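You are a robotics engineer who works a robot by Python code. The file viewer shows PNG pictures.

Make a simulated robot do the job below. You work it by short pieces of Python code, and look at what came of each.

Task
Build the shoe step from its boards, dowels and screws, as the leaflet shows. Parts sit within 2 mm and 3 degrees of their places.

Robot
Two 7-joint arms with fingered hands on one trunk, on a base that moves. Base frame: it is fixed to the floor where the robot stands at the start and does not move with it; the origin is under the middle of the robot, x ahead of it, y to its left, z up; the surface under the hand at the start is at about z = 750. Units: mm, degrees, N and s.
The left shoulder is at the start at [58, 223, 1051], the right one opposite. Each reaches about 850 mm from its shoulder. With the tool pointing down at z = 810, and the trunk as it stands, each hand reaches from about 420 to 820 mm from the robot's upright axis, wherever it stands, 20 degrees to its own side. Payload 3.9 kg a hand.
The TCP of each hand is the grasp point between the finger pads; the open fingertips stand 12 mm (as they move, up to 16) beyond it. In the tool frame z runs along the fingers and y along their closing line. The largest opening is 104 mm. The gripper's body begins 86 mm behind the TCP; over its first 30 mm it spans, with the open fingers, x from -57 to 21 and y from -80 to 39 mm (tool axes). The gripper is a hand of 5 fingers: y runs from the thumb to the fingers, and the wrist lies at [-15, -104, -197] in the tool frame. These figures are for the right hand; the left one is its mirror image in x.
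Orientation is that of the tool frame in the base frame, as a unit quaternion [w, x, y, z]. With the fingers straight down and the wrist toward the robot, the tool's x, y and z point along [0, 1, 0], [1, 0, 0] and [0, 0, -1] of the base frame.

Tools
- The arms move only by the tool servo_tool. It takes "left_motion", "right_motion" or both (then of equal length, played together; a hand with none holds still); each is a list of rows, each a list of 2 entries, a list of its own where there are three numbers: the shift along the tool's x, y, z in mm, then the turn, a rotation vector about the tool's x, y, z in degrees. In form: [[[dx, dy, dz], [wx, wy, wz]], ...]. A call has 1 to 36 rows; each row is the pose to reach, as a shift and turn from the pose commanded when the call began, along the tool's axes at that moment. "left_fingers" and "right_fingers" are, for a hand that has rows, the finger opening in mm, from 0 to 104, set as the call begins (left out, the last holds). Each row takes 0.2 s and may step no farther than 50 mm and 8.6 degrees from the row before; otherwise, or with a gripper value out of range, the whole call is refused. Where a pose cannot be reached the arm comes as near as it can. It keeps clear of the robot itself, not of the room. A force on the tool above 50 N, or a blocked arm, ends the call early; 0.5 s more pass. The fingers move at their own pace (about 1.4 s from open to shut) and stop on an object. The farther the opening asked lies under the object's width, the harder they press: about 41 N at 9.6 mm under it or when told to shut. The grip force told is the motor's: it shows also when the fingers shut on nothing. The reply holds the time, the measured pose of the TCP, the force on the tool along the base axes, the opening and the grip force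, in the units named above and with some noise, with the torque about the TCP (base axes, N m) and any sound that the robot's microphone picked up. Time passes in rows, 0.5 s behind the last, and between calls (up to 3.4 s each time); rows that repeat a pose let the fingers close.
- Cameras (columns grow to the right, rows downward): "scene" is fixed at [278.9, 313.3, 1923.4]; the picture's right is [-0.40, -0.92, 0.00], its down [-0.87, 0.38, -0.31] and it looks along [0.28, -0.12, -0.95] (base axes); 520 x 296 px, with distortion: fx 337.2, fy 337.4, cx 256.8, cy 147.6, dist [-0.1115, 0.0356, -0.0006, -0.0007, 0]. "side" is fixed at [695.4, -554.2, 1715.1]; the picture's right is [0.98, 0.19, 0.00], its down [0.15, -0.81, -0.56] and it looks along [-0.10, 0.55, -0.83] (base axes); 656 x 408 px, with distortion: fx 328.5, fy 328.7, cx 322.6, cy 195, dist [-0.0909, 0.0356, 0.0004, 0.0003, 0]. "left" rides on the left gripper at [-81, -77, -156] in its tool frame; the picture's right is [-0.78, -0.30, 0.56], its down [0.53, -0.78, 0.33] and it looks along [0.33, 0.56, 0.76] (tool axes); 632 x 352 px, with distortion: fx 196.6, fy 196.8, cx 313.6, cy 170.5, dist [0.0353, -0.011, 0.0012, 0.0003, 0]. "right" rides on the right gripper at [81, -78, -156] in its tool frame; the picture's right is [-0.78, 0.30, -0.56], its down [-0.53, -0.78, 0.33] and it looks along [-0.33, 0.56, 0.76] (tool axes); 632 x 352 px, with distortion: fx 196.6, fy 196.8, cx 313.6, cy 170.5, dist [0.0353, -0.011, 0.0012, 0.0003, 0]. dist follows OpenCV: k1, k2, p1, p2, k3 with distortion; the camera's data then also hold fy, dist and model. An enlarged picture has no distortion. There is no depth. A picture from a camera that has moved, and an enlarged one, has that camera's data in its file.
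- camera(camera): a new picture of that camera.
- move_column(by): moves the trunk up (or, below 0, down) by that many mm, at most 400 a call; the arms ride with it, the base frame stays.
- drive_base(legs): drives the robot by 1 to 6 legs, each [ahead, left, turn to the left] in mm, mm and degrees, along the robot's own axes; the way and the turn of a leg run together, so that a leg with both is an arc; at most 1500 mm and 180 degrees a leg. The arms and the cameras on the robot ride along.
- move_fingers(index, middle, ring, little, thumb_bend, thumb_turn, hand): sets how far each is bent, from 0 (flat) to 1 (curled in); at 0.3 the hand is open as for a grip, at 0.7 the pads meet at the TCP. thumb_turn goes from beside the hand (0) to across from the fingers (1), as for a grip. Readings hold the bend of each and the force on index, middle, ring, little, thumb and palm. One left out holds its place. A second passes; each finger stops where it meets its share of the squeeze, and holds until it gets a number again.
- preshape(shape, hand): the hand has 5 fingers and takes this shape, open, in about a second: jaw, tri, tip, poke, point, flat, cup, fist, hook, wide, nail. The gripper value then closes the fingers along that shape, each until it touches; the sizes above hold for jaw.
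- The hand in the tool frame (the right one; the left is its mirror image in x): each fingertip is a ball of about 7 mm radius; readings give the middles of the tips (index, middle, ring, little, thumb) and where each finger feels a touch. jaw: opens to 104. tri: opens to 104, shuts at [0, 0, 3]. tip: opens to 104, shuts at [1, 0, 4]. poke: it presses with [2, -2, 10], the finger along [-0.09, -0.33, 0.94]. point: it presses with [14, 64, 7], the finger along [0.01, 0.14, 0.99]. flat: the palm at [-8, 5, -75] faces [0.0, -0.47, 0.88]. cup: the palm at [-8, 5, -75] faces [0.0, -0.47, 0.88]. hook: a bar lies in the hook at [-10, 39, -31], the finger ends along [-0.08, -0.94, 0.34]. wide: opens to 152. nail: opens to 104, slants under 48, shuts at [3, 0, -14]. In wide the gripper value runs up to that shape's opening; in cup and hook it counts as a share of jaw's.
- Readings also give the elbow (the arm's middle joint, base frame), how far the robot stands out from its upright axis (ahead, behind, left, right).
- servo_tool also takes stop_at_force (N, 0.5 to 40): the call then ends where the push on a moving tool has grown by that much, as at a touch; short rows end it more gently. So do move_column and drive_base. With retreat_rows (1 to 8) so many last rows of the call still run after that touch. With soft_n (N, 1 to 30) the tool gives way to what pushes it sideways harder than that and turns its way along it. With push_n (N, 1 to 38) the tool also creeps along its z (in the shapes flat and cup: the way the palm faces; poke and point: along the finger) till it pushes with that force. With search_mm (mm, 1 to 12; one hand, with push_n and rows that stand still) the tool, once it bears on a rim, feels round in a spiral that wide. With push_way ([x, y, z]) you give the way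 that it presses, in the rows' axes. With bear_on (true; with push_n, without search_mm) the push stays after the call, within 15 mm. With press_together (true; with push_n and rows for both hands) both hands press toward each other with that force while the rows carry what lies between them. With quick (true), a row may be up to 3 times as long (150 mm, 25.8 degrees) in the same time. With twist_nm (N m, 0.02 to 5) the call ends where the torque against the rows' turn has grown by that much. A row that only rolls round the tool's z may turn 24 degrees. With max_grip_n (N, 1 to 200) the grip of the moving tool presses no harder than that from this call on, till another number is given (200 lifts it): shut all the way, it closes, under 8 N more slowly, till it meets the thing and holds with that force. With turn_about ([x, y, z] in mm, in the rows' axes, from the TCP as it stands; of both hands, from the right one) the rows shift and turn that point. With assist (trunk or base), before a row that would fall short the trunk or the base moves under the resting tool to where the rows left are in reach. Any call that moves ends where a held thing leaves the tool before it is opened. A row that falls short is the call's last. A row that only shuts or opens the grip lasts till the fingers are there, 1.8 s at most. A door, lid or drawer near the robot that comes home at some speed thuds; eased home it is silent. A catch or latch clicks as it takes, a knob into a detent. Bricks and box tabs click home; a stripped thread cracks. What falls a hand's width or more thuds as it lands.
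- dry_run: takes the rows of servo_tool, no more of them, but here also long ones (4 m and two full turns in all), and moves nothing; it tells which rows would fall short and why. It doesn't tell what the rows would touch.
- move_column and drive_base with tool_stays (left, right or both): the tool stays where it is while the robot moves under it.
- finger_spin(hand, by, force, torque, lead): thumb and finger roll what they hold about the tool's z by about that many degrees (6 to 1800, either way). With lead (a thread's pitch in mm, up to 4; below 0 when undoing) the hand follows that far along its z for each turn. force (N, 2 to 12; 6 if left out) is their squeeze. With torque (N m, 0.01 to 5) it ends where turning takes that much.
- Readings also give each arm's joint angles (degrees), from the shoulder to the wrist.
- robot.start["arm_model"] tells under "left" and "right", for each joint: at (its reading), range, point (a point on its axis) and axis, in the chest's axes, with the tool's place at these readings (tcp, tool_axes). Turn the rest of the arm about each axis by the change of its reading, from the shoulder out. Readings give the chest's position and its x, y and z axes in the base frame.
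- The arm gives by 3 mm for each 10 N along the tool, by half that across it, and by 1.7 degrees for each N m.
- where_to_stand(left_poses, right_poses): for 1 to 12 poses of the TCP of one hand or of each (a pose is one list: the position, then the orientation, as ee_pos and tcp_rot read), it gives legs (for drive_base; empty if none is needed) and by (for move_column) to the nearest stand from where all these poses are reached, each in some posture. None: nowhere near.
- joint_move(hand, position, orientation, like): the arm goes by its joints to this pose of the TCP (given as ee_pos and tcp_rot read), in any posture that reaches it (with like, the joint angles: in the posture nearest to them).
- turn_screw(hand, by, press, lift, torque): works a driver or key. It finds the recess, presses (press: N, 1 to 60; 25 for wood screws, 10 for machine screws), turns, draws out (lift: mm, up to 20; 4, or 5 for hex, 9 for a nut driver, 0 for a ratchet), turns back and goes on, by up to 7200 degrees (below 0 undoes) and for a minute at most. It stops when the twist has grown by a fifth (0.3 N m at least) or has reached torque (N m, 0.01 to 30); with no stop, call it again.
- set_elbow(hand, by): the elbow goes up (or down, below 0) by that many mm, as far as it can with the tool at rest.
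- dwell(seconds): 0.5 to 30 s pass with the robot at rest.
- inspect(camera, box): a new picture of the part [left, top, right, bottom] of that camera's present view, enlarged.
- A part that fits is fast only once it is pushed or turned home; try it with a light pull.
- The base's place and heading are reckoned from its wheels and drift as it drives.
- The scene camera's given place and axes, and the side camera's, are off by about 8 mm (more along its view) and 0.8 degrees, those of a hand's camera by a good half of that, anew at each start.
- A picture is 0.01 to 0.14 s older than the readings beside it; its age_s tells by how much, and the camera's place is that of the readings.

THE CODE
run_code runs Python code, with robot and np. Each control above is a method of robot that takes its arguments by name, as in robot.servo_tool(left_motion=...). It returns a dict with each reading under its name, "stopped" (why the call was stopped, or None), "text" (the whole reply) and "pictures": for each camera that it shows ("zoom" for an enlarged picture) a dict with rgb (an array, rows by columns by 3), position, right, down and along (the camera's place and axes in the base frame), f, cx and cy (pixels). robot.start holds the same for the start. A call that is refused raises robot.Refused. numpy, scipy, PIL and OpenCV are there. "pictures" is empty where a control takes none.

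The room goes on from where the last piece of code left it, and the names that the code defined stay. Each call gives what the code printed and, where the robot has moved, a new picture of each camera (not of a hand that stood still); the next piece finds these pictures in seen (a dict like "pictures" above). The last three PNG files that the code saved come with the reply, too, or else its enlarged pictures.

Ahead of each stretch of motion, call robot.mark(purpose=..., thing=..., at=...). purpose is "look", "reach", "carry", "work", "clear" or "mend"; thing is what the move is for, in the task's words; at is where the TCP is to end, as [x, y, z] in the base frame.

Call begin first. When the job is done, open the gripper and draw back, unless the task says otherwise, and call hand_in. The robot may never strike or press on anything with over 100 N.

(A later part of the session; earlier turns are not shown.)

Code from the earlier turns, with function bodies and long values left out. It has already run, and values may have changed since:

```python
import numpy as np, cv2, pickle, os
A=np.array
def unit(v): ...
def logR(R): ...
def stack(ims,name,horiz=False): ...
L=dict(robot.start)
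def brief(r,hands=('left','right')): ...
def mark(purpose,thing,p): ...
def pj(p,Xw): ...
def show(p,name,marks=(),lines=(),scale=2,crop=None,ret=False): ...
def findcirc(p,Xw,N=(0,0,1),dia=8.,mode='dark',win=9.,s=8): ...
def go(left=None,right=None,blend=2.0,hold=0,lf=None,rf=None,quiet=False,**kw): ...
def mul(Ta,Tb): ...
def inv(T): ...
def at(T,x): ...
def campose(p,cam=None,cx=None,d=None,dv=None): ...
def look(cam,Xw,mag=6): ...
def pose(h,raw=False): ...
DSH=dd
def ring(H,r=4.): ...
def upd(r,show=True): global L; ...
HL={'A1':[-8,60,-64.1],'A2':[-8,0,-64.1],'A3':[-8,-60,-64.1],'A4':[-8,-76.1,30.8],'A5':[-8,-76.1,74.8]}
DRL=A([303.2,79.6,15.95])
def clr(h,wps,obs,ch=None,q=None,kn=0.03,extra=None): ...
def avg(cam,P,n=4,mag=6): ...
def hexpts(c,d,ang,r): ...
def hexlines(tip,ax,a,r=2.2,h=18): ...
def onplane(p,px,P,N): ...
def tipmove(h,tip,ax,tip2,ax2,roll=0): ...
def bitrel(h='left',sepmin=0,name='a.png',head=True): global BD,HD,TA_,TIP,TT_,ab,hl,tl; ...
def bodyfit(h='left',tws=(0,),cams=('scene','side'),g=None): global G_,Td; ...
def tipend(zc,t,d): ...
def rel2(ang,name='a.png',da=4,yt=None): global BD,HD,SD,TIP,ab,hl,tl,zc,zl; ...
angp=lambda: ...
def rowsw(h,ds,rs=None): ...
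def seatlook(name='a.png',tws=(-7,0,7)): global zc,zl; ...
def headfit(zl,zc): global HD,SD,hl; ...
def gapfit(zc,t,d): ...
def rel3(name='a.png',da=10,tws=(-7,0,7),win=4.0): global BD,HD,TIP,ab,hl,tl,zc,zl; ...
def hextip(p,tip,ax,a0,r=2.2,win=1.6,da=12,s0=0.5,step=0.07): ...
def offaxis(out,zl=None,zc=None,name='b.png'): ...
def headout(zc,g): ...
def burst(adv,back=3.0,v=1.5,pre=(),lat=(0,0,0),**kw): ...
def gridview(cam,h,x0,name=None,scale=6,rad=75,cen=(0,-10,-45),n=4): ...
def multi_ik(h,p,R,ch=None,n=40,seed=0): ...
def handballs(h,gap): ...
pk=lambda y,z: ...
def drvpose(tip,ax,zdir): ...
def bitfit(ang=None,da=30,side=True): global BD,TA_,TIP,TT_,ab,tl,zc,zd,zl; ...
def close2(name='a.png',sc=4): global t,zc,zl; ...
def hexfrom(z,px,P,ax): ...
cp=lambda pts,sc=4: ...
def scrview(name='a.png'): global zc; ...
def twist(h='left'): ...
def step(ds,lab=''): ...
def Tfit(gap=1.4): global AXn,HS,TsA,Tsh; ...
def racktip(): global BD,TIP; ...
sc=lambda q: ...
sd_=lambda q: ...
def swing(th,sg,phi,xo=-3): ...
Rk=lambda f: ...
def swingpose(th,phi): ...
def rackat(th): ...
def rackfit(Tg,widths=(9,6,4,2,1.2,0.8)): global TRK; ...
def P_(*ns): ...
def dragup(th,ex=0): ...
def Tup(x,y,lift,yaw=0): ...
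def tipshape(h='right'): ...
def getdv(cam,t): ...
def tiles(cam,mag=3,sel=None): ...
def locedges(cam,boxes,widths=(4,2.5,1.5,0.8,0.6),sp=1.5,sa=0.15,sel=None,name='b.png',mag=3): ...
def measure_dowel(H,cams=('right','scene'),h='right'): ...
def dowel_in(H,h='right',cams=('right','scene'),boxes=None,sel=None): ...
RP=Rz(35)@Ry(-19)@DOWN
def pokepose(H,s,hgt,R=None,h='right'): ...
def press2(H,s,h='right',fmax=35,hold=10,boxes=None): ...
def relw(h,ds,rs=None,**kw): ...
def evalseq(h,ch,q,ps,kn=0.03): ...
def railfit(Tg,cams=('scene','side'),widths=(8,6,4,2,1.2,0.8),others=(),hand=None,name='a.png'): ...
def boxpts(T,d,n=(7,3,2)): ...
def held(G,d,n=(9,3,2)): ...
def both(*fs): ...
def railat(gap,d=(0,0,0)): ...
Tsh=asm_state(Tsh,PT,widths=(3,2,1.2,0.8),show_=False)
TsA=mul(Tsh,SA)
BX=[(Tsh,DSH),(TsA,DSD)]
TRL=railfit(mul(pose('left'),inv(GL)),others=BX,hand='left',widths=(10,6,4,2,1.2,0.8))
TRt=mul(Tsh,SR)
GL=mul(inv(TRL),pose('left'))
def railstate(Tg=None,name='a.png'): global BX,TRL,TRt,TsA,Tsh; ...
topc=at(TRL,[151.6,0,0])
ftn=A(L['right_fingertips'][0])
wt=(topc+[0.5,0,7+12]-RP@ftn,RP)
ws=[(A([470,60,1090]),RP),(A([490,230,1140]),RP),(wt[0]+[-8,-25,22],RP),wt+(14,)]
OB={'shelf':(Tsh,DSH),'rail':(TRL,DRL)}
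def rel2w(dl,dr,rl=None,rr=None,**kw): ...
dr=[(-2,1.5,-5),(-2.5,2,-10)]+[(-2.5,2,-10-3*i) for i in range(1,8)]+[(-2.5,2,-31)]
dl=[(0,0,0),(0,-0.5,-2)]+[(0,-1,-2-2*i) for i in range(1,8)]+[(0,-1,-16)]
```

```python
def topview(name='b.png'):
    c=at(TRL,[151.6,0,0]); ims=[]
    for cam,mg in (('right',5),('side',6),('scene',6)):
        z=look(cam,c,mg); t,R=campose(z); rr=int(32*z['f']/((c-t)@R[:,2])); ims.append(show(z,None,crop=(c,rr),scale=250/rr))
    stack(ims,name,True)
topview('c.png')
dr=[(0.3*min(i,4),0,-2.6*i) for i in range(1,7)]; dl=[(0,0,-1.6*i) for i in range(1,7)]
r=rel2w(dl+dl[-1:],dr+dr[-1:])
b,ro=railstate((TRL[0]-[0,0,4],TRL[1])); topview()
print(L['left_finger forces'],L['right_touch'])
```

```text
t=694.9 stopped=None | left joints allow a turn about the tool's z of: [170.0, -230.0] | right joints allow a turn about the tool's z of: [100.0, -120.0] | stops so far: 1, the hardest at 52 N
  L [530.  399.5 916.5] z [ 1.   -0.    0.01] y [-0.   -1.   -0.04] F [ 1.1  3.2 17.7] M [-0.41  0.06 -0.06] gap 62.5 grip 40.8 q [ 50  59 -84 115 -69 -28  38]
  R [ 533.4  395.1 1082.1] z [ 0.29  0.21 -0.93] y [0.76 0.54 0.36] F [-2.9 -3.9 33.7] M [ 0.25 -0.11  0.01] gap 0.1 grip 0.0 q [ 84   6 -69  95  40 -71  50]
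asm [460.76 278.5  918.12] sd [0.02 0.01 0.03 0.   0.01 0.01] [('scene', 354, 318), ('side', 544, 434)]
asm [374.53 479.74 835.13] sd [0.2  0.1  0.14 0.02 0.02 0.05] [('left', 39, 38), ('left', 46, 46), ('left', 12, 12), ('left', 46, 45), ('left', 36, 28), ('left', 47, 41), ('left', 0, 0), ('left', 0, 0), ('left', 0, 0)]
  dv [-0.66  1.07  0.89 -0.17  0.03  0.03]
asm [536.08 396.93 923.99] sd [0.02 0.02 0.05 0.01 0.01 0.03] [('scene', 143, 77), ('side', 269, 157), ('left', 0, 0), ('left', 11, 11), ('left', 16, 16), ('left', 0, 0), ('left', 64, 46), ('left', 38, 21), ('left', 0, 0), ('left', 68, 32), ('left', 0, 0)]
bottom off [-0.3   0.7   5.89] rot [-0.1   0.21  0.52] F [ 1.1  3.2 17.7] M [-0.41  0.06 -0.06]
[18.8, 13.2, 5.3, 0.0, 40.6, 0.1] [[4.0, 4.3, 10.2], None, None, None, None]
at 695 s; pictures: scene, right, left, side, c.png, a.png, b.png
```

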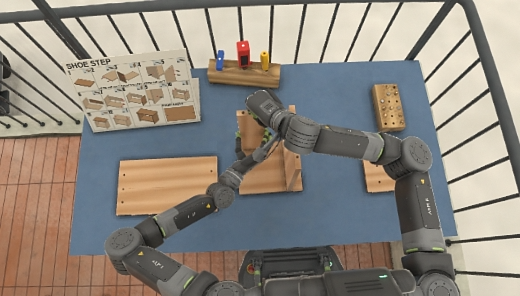

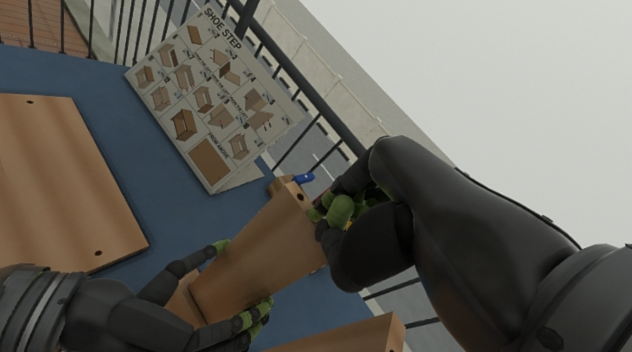

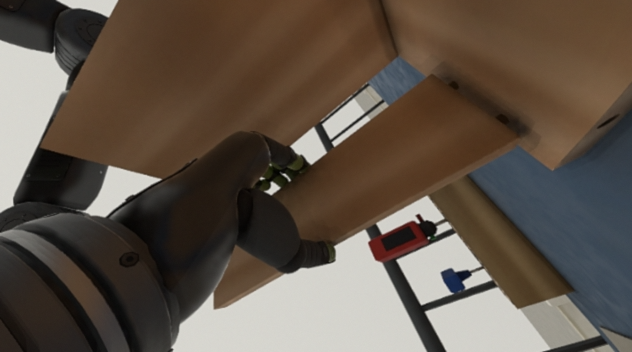

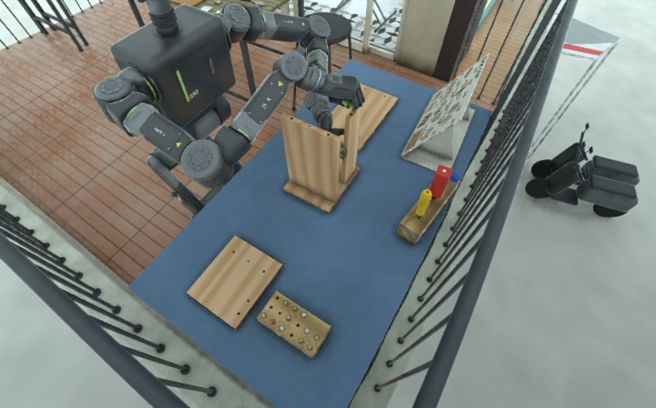

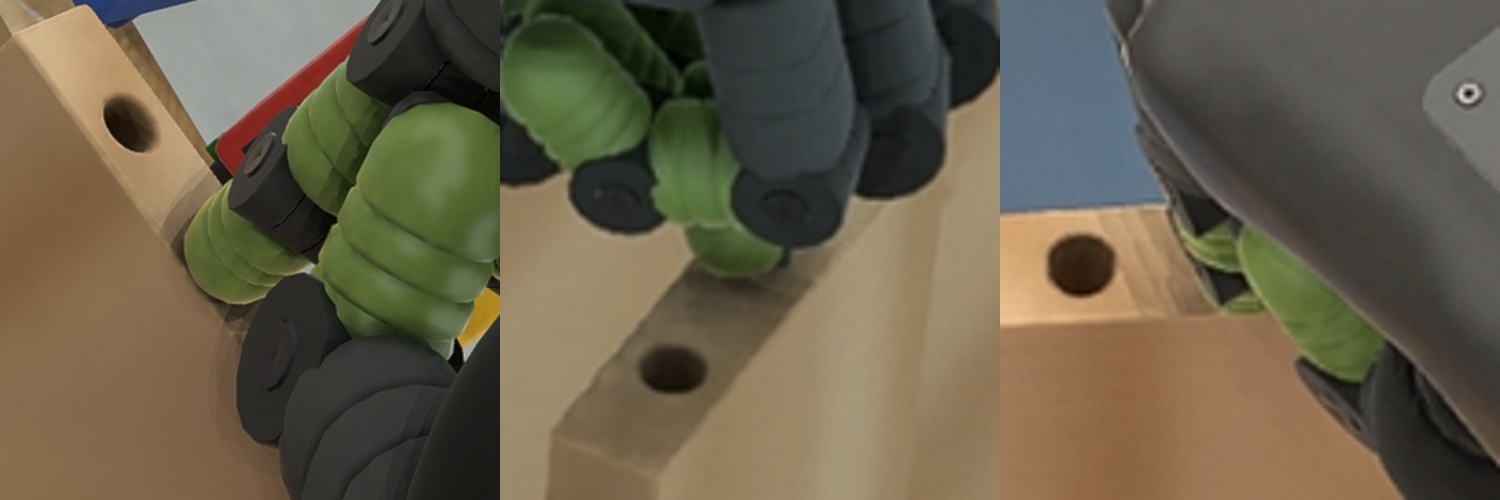

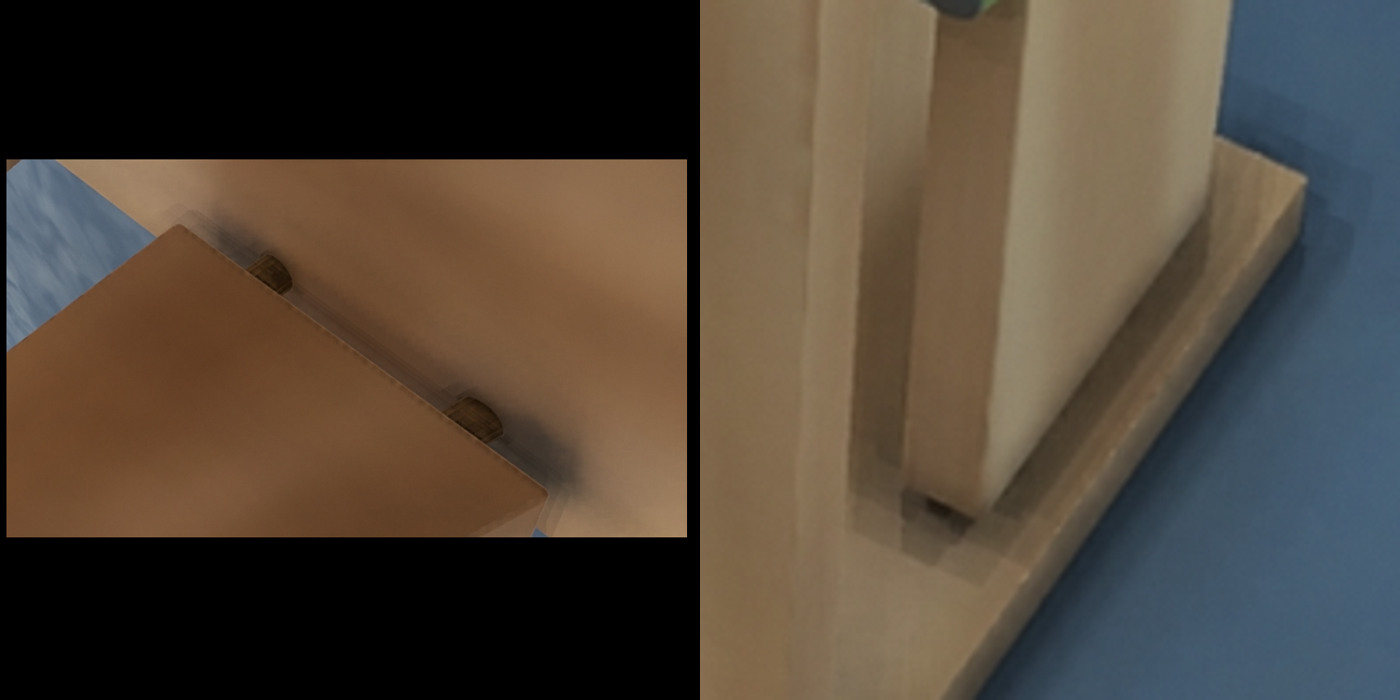

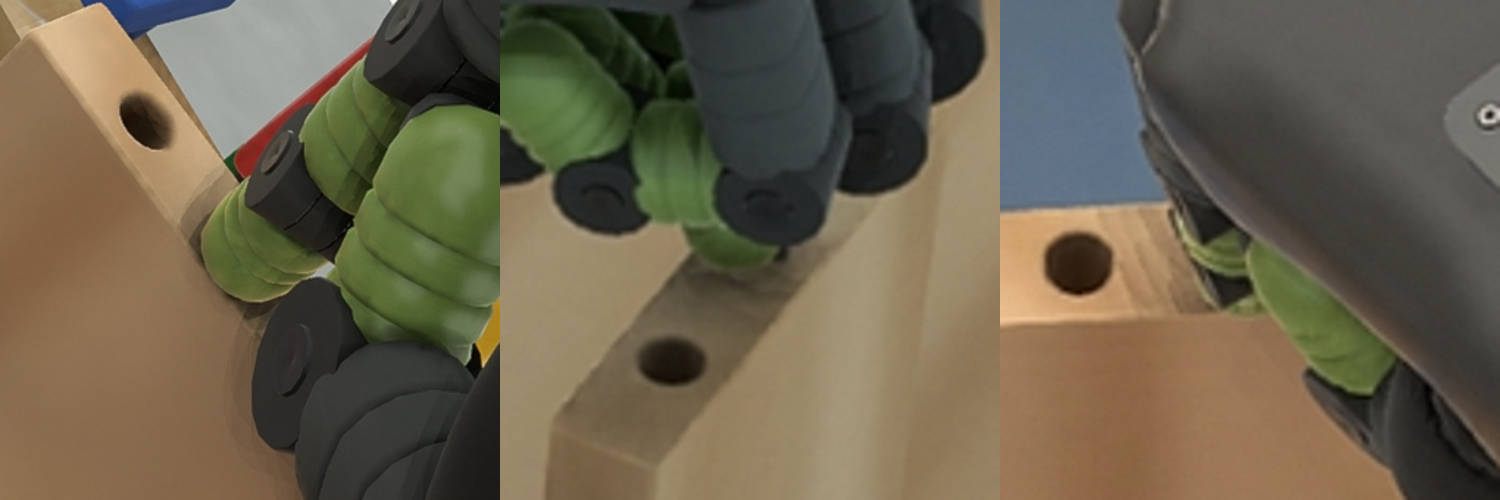

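```python
dr=[(0,0,-1.85*i) for i in range(1,7)]; dl=[(0,-0.2*i,-2.7*i) for i in range(1,7)]
r=rel2w(dl+dl[-1:],dr+dr[-1:])
b,ro=railstate((TRL[0]-[0,0,4],TRL[1])); topview()
print(L['left_finger forces'],L['right_touch']); g=mul(inv(TRL),pose('left')); print('grip',g[0].round(1),logR(g[1]@GL[1].T).round(1))
```

```text
t=696.4 stopped=None | left joints allow a turn about the tool's z of: [170.0, -220.0] | right joints allow a turn about the tool's z of: [100.0, -120.0] | stops so far: 1, the hardest at 52 N
  L [530.1 400.4 902.7] z [1.   0.   0.01] y [ 0.   -1.   -0.03] F [ 0.3  5.4 23. ] M [-0.46 -0.02 -0.02] gap 61.2 grip 40.8 q [ 48  58 -84 112 -74 -29  41]
  R [ 530.8  394.5 1078. ] z [ 0.3   0.22 -0.93] y [0.76 0.53 0.37] F [-4.8 -6.3 43.7] M [ 0.37 -0.22  0.03] gap 0.1 grip 0.0 q [ 84   7 -69  96  38 -71  50]
asm [460.84 278.54 918.14] sd [0.02 0.01 0.03 0.   0.01 0.01] [('scene', 354, 322), ('side', 546, 433)]
asm [375.27 480.15 819.08] sd [0.16 0.09 0.1  0.02 0.02 0.04] [('left', 39, 39), ('left', 46, 44), ('left', 16, 12), ('left', 51, 48), ('left', 41, 31), ('left', 57, 49), ('left', 0, 0), ('left', 0, 0), ('left', 0, 0)]
  dv [-1.68  1.21  1.19  0.02  0.1   0.  ]
asm [536.83 397.21 921.29] sd [0.02 0.02 0.06 0.01 0.01 0.03] [('scene', 147, 81), ('side', 271, 155), ('left', 0, 0), ('left', 10, 10), ('left', 10, 3), ('left', 0, 0), ('left', 66, 43), ('left', 35, 28), ('left', 0, 0), ('left', 73, 45), ('left', 0, 0)]
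bottom off [-0.04  0.46  3.23] rot [-0.28  0.36  0.54] F [ 0.3  5.4 23. ] M [-0.46 -0.02 -0.02]
[17.8, 12.8, 4.9, 0.0, 40.5, 0.0] [[3.8, 7.5, 9.6], None, None, None, None]
grip [-16.5   3.1   6. ] [-0.2 -2.   0.7]
at 696 s; pictures: scene, right, left, side, a.png, b.png
```

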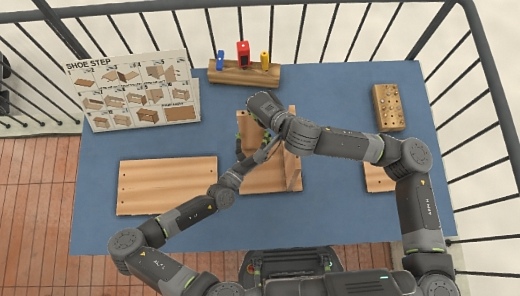

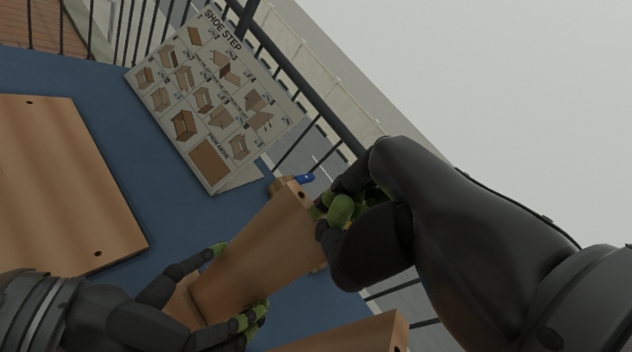

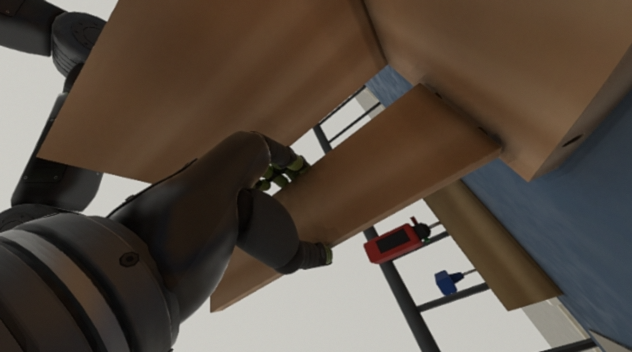

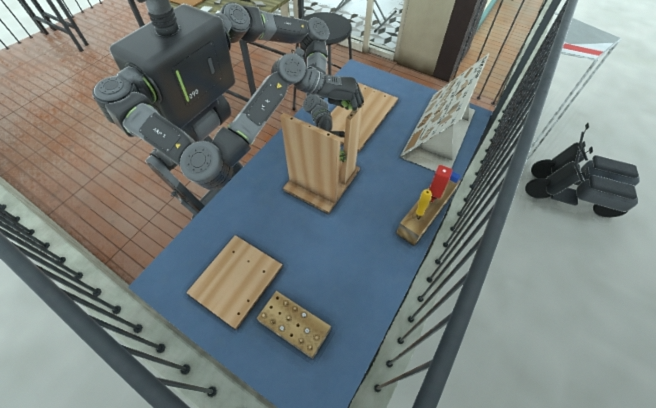

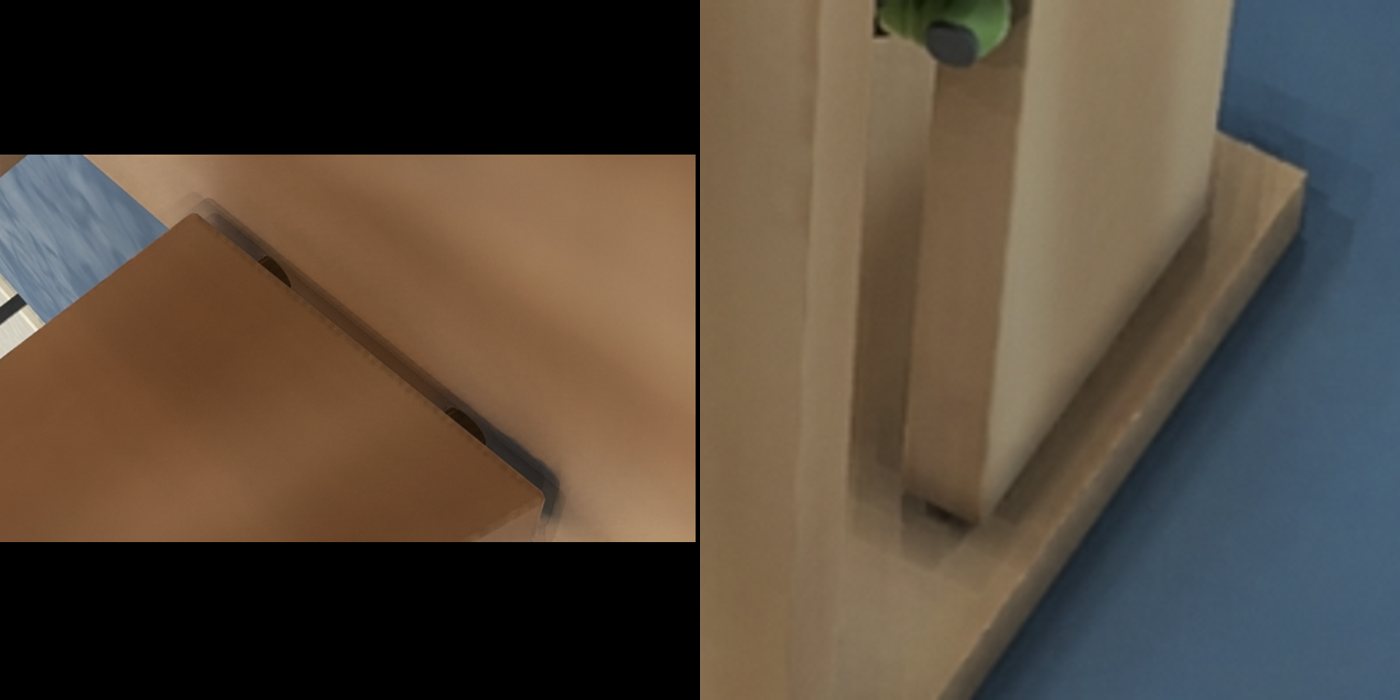

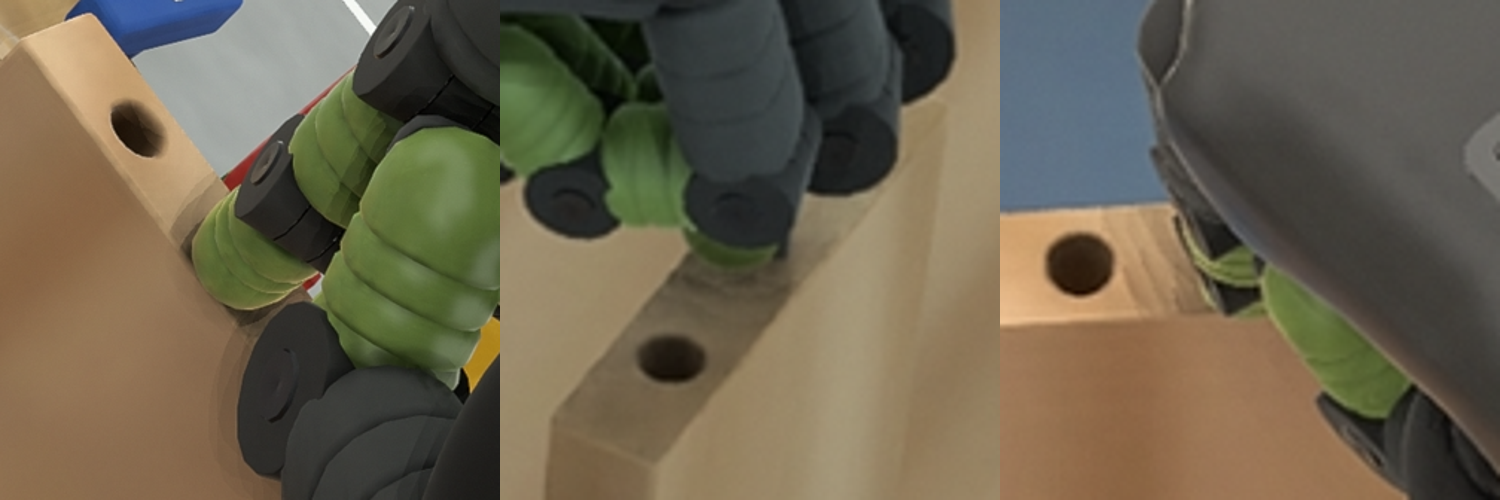

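```python
dr=[(-0.7*i,-1.5*i,-0.4*i) for i in range(1,5)]; dl=[(0,0,-0.6*i) for i in range(1,5)]
r=rel2w(dl+dl[-1:],dr+dr[-1:])
b,ro=railstate(TRL); topview()
```

```text
t=697.9 stopped=None | left joints allow a turn about the tool's z of: [170.0, -210.0] | right joints allow a turn about the tool's z of: [110.0, -120.0] | stops so far: 1, the hardest at 52 N
  L [529.8 399.5 902. ] z [ 1.   -0.    0.01] y [-0.   -1.   -0.03] F [ 0.1  1.4 22.9] M [-0.46 -0.03 -0.04] gap 61.2 grip 40.9 q [ 48  58 -84 112 -74 -29  41]
  R [ 528.5  391.7 1077.8] z [ 0.3   0.22 -0.93] y [0.76 0.54 0.38] F [-3.  -0.5 42.3] M [ 0.42 -0.35  0.03] gap 0.1 grip 0.1 q [ 83   8 -69  97  38 -71  50]
asm [460.81 278.51 918.12] sd [0.02 0.02 0.03 0.01 0.01 0.01] [('scene', 350, 321), ('side', 548, 434)]
asm [374.7  479.34 820.19] sd [0.16 0.09 0.1  0.01 0.02 0.04] [('left', 38, 38), ('left', 45, 28), ('left', 15, 12), ('left', 52, 51), ('left', 45, 31), ('left', 59, 51), ('left', 0, 0), ('left', 0, 0), ('left', 0, 0)]
  dv [-0.09  0.36  0.79 -0.11 -0.04  0.06]
asm [536.45 396.28 920.99] sd [0.02 0.02 0.06 0.02 0.01 0.03] [('scene', 147, 76), ('side', 270, 157), ('left', 0, 0), ('left', 10, 10), ('left', 9, 3), ('left', 0, 0), ('left', 65, 47), ('left', 35, 22), ('left', 4, 0), ('left', 69, 35), ('left', 0, 0)]
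bottom off [-0.29  0.67  2.92] rot [0.14 0.33 0.52] F [ 0.1  1.4 22.9] M [-0.46 -0.03 -0.04]
at 698 s; pictures: scene, right, side, a.png, b.png
```

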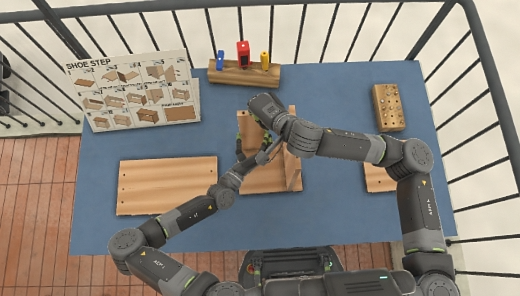

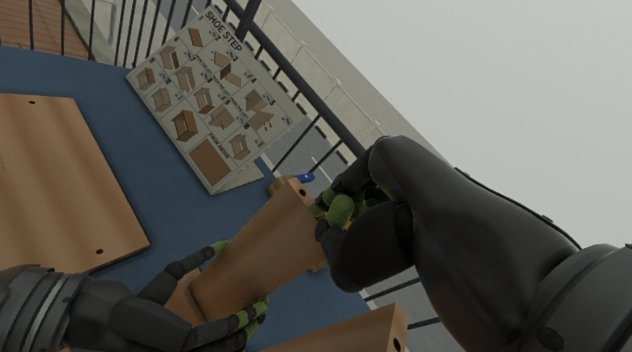

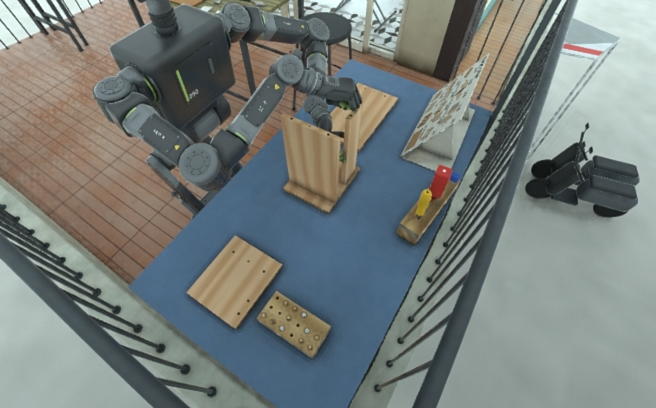

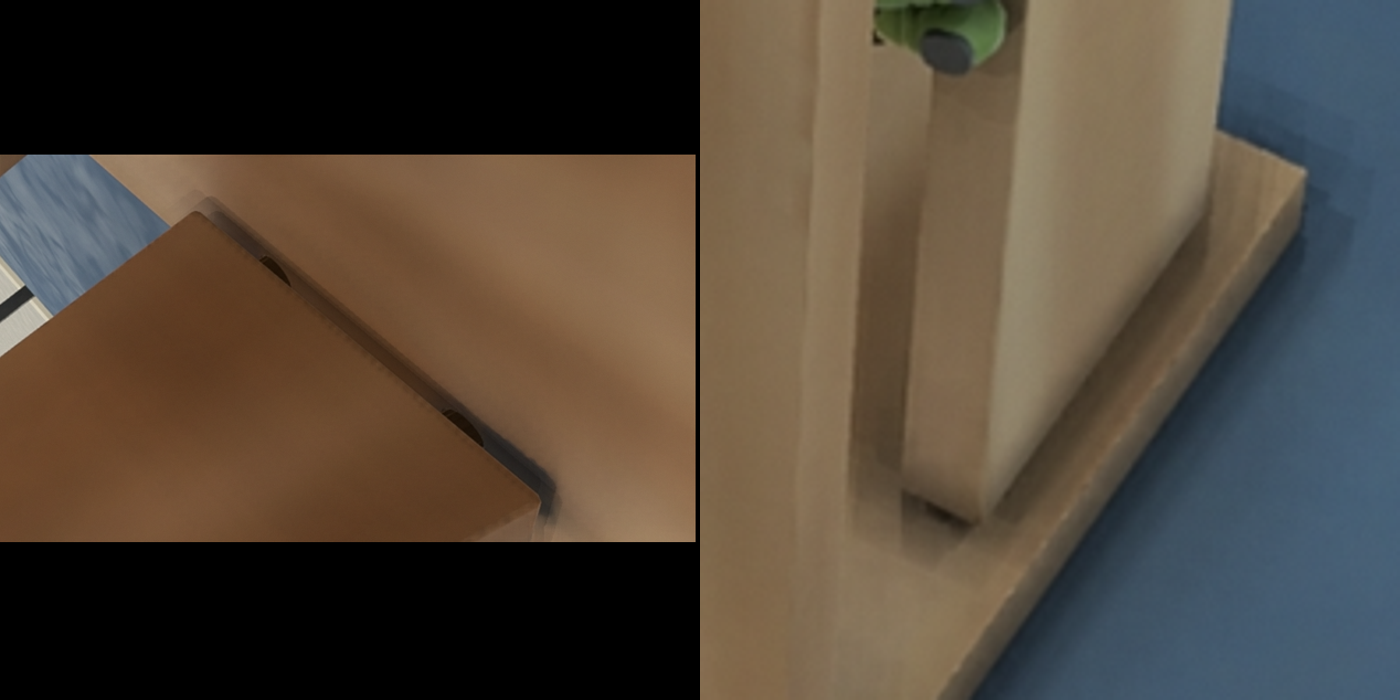

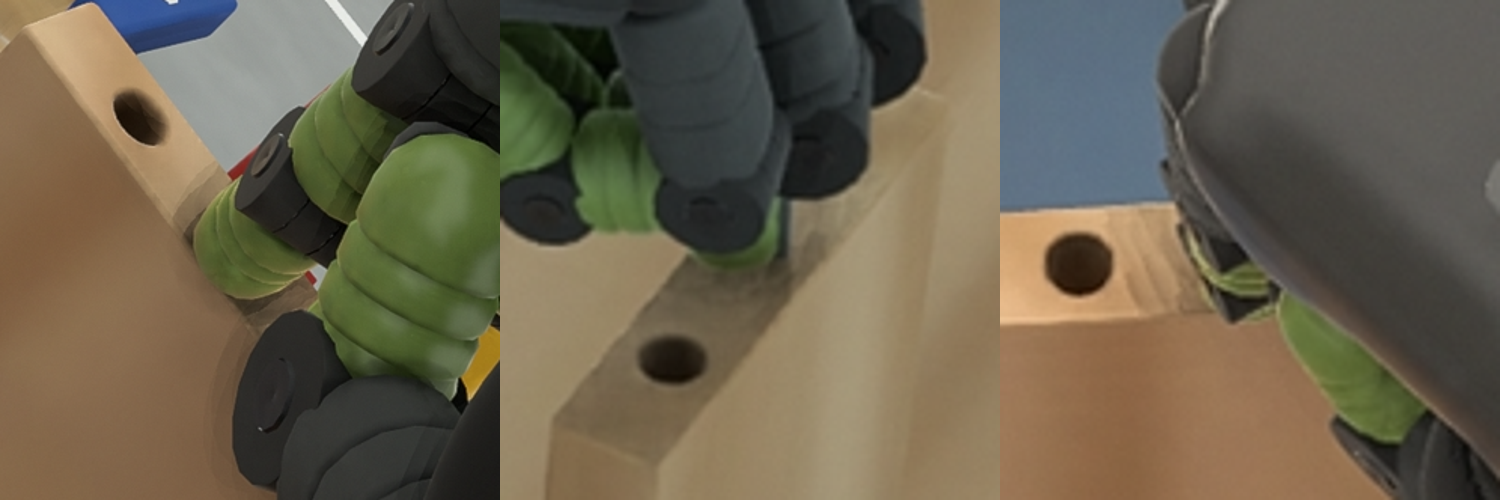

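```python
def rock(seq,al=5.,ar=3.6,zr=0.55,zl=1.2,xr=0.):
    dl=[];dr=[];prev=0
    for j,s in enumerate(seq):
        for f in (0.5,1,1):
            y=prev+(s-prev)*f; k=j+f; dl.append((0,al*y,-zl*k)); dr.append((xr*min(k,1),ar*y+1.0*min(k,1),-zr*k))
        prev=s
    return rel2w(dl,dr)
r=rock([1,-1,1,0.15],xr=0.8)
b,ro=railstate((TRL[0]-[0,0,1],TRL[1])); topview()
```

```text
t=700.8 stopped=None | left joints allow a turn about the tool's z of: [170.0, -210.0] | right joints allow a turn about the tool's z of: [110.0, -120.0] | stops so far: 1, the hardest at 52 N
  L [529.  398.6 896.2] z [ 1.   -0.    0.01] y [-0.   -1.   -0.03] F [-1.3  0.3 22.3] M [-0.43 -0.03 -0.03] gap 60.6 grip 41.0 q [ 48  58 -85 111 -76 -30  43]
  R [ 529.1  392.7 1078.5] z [ 0.31  0.23 -0.93] y [0.76 0.53 0.38] F [-0.6  0.2 47.1] M [ 0.4  -0.31 -0.01] gap 0.1 grip 0.0 q [ 83   8 -70  97  38 -70  51]
asm [460.78 278.51 918.1 ] sd [0.02 0.01 0.03 0.   0.01 0.01] [('scene', 349, 320), ('side', 544, 442)]
asm [373.83 478.01 813.43] sd [0.16 0.09 0.1  0.01 0.02 0.04] [('left', 39, 39), ('left', 43, 43), ('left', 18, 15), ('left', 52, 49), ('left', 45, 28), ('left', 63, 56), ('left', 0, 0), ('left', 0, 0), ('left', 0, 0)]
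  dv [-0.6   1.55  0.82 -0.16 -0.02  0.01]
asm [535.81 396.17 921.01] sd [0.02 0.02 0.06 0.01 0.01 0.03] [('scene', 148, 74), ('side', 270, 152), ('left', 0, 0), ('left', 10, 9), ('left', 6, 6), ('left', 0, 0), ('left', 65, 45), ('left', 34, 31), ('left', 5, 1), ('left', 70, 42), ('left', 0, 0)]
bottom off [-0.15  0.51  2.93] rot [0.11 0.02 0.57] F [-1.3  0.3 22.3] M [-0.43 -0.03 -0.03]
at 701 s; pictures: scene, left, side, a.png, b.png
```

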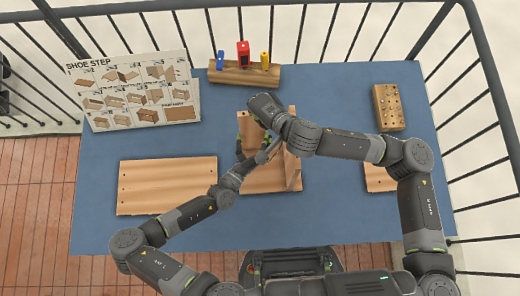

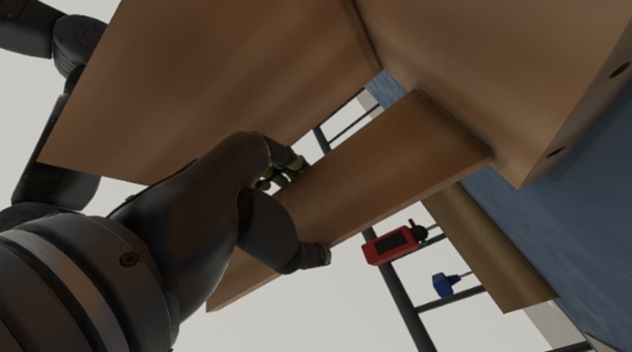

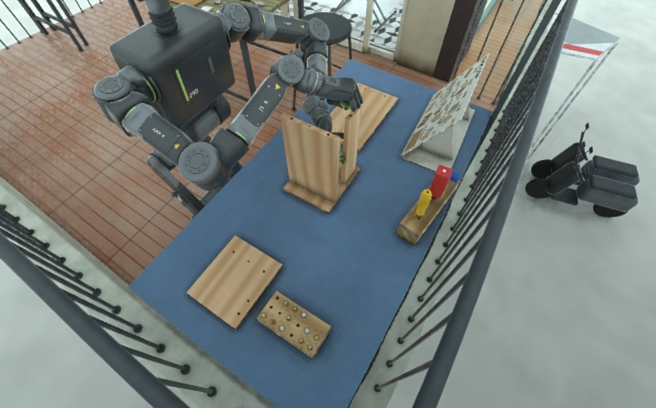

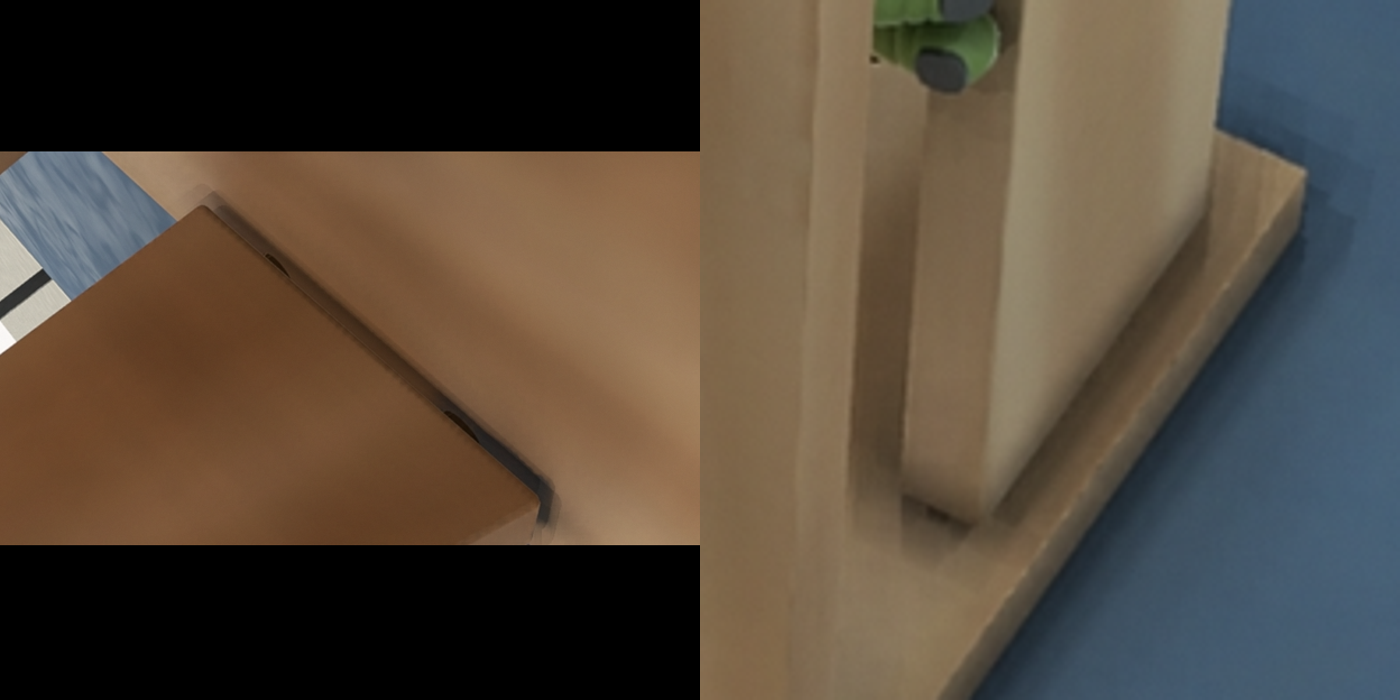

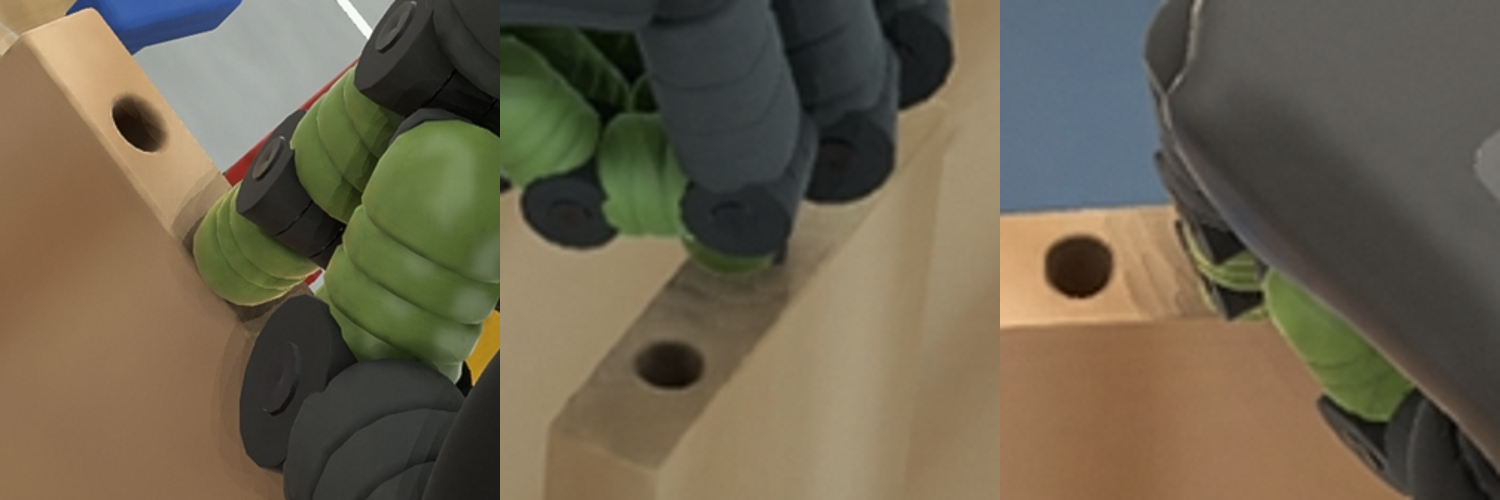

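```python
def trih(g,dia,cams=('scene','side'),n=3):
    rs_=[]
    for c in cams:
        z=avg(c,g,n,6); f=findcirc(z,g,dia=dia,win=7)
        if f is None: return None
        rs_.append((campose(z)[0],unit(f[1]-campose(z)[0]),f[3]))
    Mx=sum(np.eye(3)-np.outer(d,d) for o,d,_ in rs_); v=sum((np.eye(3)-np.outer(d,d))@o for o,d,_ in rs_); return np.linalg.solve(Mx,v),[round(x[2],2) for x in rs_]
for sg in (-1,1):
    g=at(TRL,[151.6,22*sg,0]); z=avg('side',g,3,6); f=findcirc(z,g,dia=8.7,win=7); print('rail hole',sg,None if f is None else ((f[1]-g).round(2),round(f[3],2)), trih(g,8.7))
for bb in (-60,60):
    g=at(Tsh,[-151.6,bb,0]); z=avg('side',g,3,6); f=findcirc(z,g,dia=8.7,win=7); print('shelf hole',bb,None if f is None else ((f[1]-g).round(2),round(f[3],2)), trih(g,8.7))
ims=[]
for k_ in ('A4','A5'):
    H=at(TsA,HL[k_]); z=avg('left',H,3,6); t,R=campose(z); rr=int(16*z['f']/((H-t)@R[:,2]))
    ls=[ring(H)]+[[at(TRt,[-151.6+gp,-38,8]),at(TRt,[-151.6+gp,38,8])] for gp in (0,2,4)]
    ims.append(show(z,None,lines=ls,crop=(H,rr),scale=380/rr))
stack(ims,'a.png',True)
```

```text
rail hole -1 (array([ 0.68, -1.52,  0.  ]), 0.13) (array([ 536.55,  374.97, 1070.8 ]), [0.56, 0.12])
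rail hole 1 (array([2.52, 0.49, 0.  ]), 0.52) (array([ 536.67,  418.49, 1071.66]), [0.07, 0.54])
shelf hole -60 (array([0.04, 0.04, 0.  ]), 0.05) (array([ 520.78,  277.96, 1070.38]), [0.51, 0.05])
shelf hole 60 (array([-0.11, -0.04,  0.  ]), 0.04) (array([ 400.76,  278.02, 1069.75]), [0.33, 0.04])
at 701 s; pictures: a.png
```

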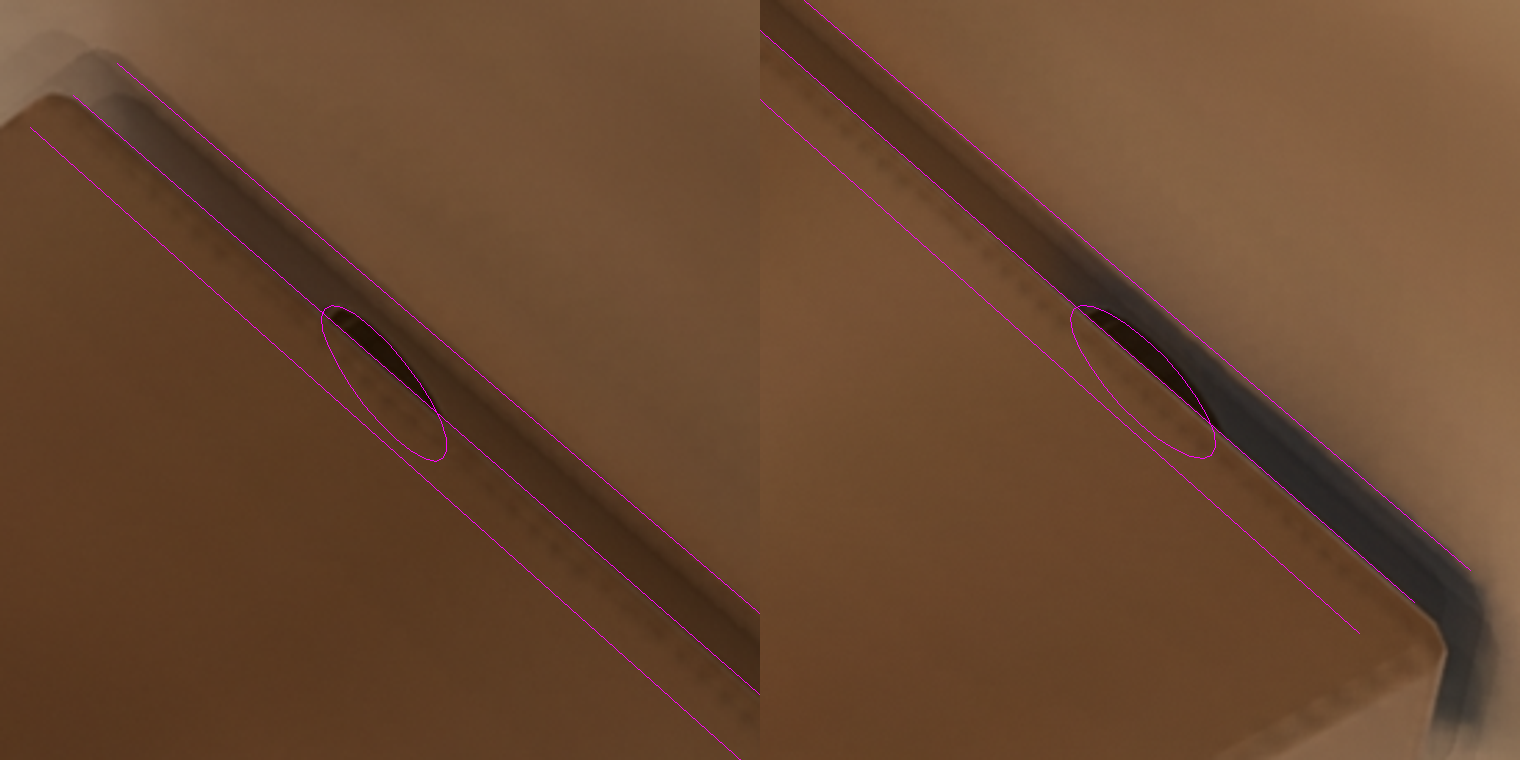

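```python
def gapview(name='a.png'):
    locedges('left',BX,name=None,widths=(3,2,1.2,0.8,0.6))
    g=at(TRt,[151.6,-22,0]); z=avg('side',g,3,6); f=findcirc(z,g,dia=8.7,win=8); 
    if f is not None: print('rail top hole seen at',(f[1]-g).round(2),round(f[3],2))
    ims=[]
    for k_ in ('A4','A5'):
        H=at(TsA,HL[k_]); z=avg('left',H,3,6); t,R=campose(z); rr=int(18*z['f']/((H-t)@R[:,2]))
        ls=[[at(TRt,[-151.6+gp,-38,8]),at(TRt,[-151.6+gp,38,8])] for gp in (0,2,4)]
        ims.append(show(z,None,lines=ls,crop=(H,rr),scale=350/rr))
    stack(ims,name,True)
r=rock([-1.15,0.85,-1.15,0.85,-1.15,0.85,0],zr=0.15,zl=0.8)
gapview()
```

```text
t=705.3 stopped=None | left joints allow a turn about the tool's z of: [170.0, -200.0] | right joints allow a turn about the tool's z of: [110.0, -120.0] | stops so far: 1, the hardest at 52 N
  L [529.8 398.7 891.2] z [1.   0.   0.01] y [ 0.   -1.   -0.03] F [ 0.9 -0.3 20.8] M [-0.44 -0.05  0.06] gap 60.6 grip 41.3 q [ 47  57 -84 110 -77 -30  43]
  R [ 530.2  392.3 1076.8] z [ 0.31  0.23 -0.93] y [0.76 0.53 0.38] F [-0.2  0.3 47.7] M [ 0.45 -0.28 -0.01] gap 0.1 grip 0.0 q [ 83   7 -69  97  38 -70  51]
asm [375.18 477.7  808.76] sd [0.14 0.08 0.08 0.01 0.01 0.04] [('left', 38, 38), ('left', 41, 41), ('left', 20, 19), ('left', 53, 51), ('left', 45, 27), ('left', 68, 60), ('left', 0, 0), ('left', 0, 0), ('left', 0, 0)]
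  dv [-0.74  1.15  0.18 -0.09  0.01  0.05]
rail top hole seen at [-0.04  0.79  0.  ] 0.16
at 705 s; pictures: scene, left, side, a.png
```

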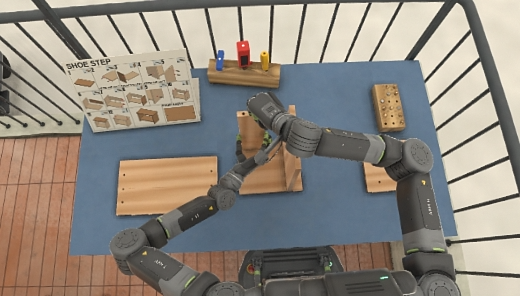

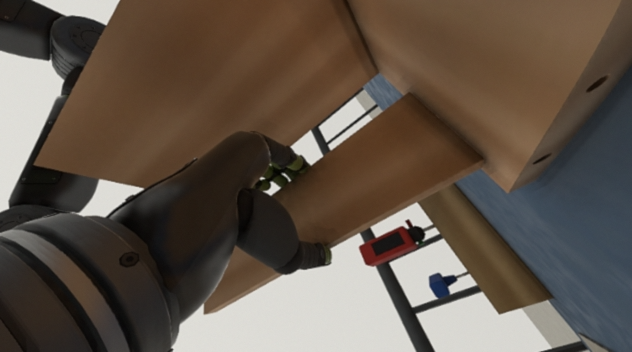

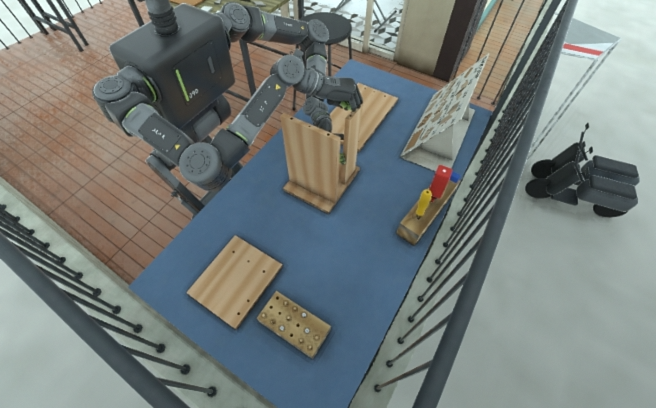

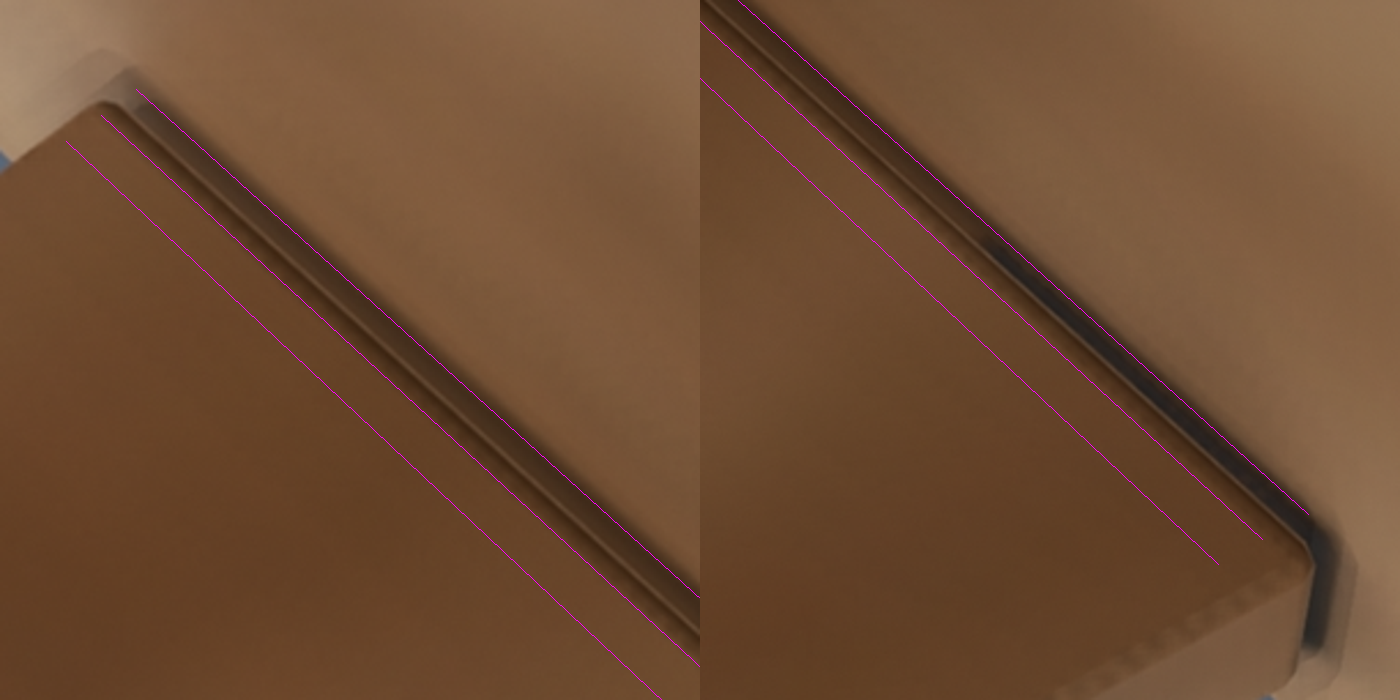

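```python
def edgeprof(z,T,a0,b0,upv,rng=(-2,5)):
    # mean colour profile across an edge, as a function of height on the board's face
    s=np.linspace(0.1,0.9,60); hs=np.arange(rng[0],rng[1],0.05); P=at(T,A(a0)+(A(b0)-A(a0))*s[:,None])[:,None]+hs[None,:,None]*A(upv)
    uv=pj(z,P).astype(np.float32); c=cv2.remap(np.asarray(z['rgb']).astype(np.float32),uv[...,0],uv[...,1],cv2.INTER_LINEAR); return hs,c[...,0].mean(0)
import matplotlib; matplotlib.use('Agg')
```

```text
Traceback (most recent call last):
  File "code314", line 5, in <module>
    import matplotlib; matplotlib.use('Agg')
    ^^^^^^^^^^^^^^^^^
ModuleNotFoundError: No module named 'matplotlib'
at 705 s; pictures: none, as the robot has not moved
```

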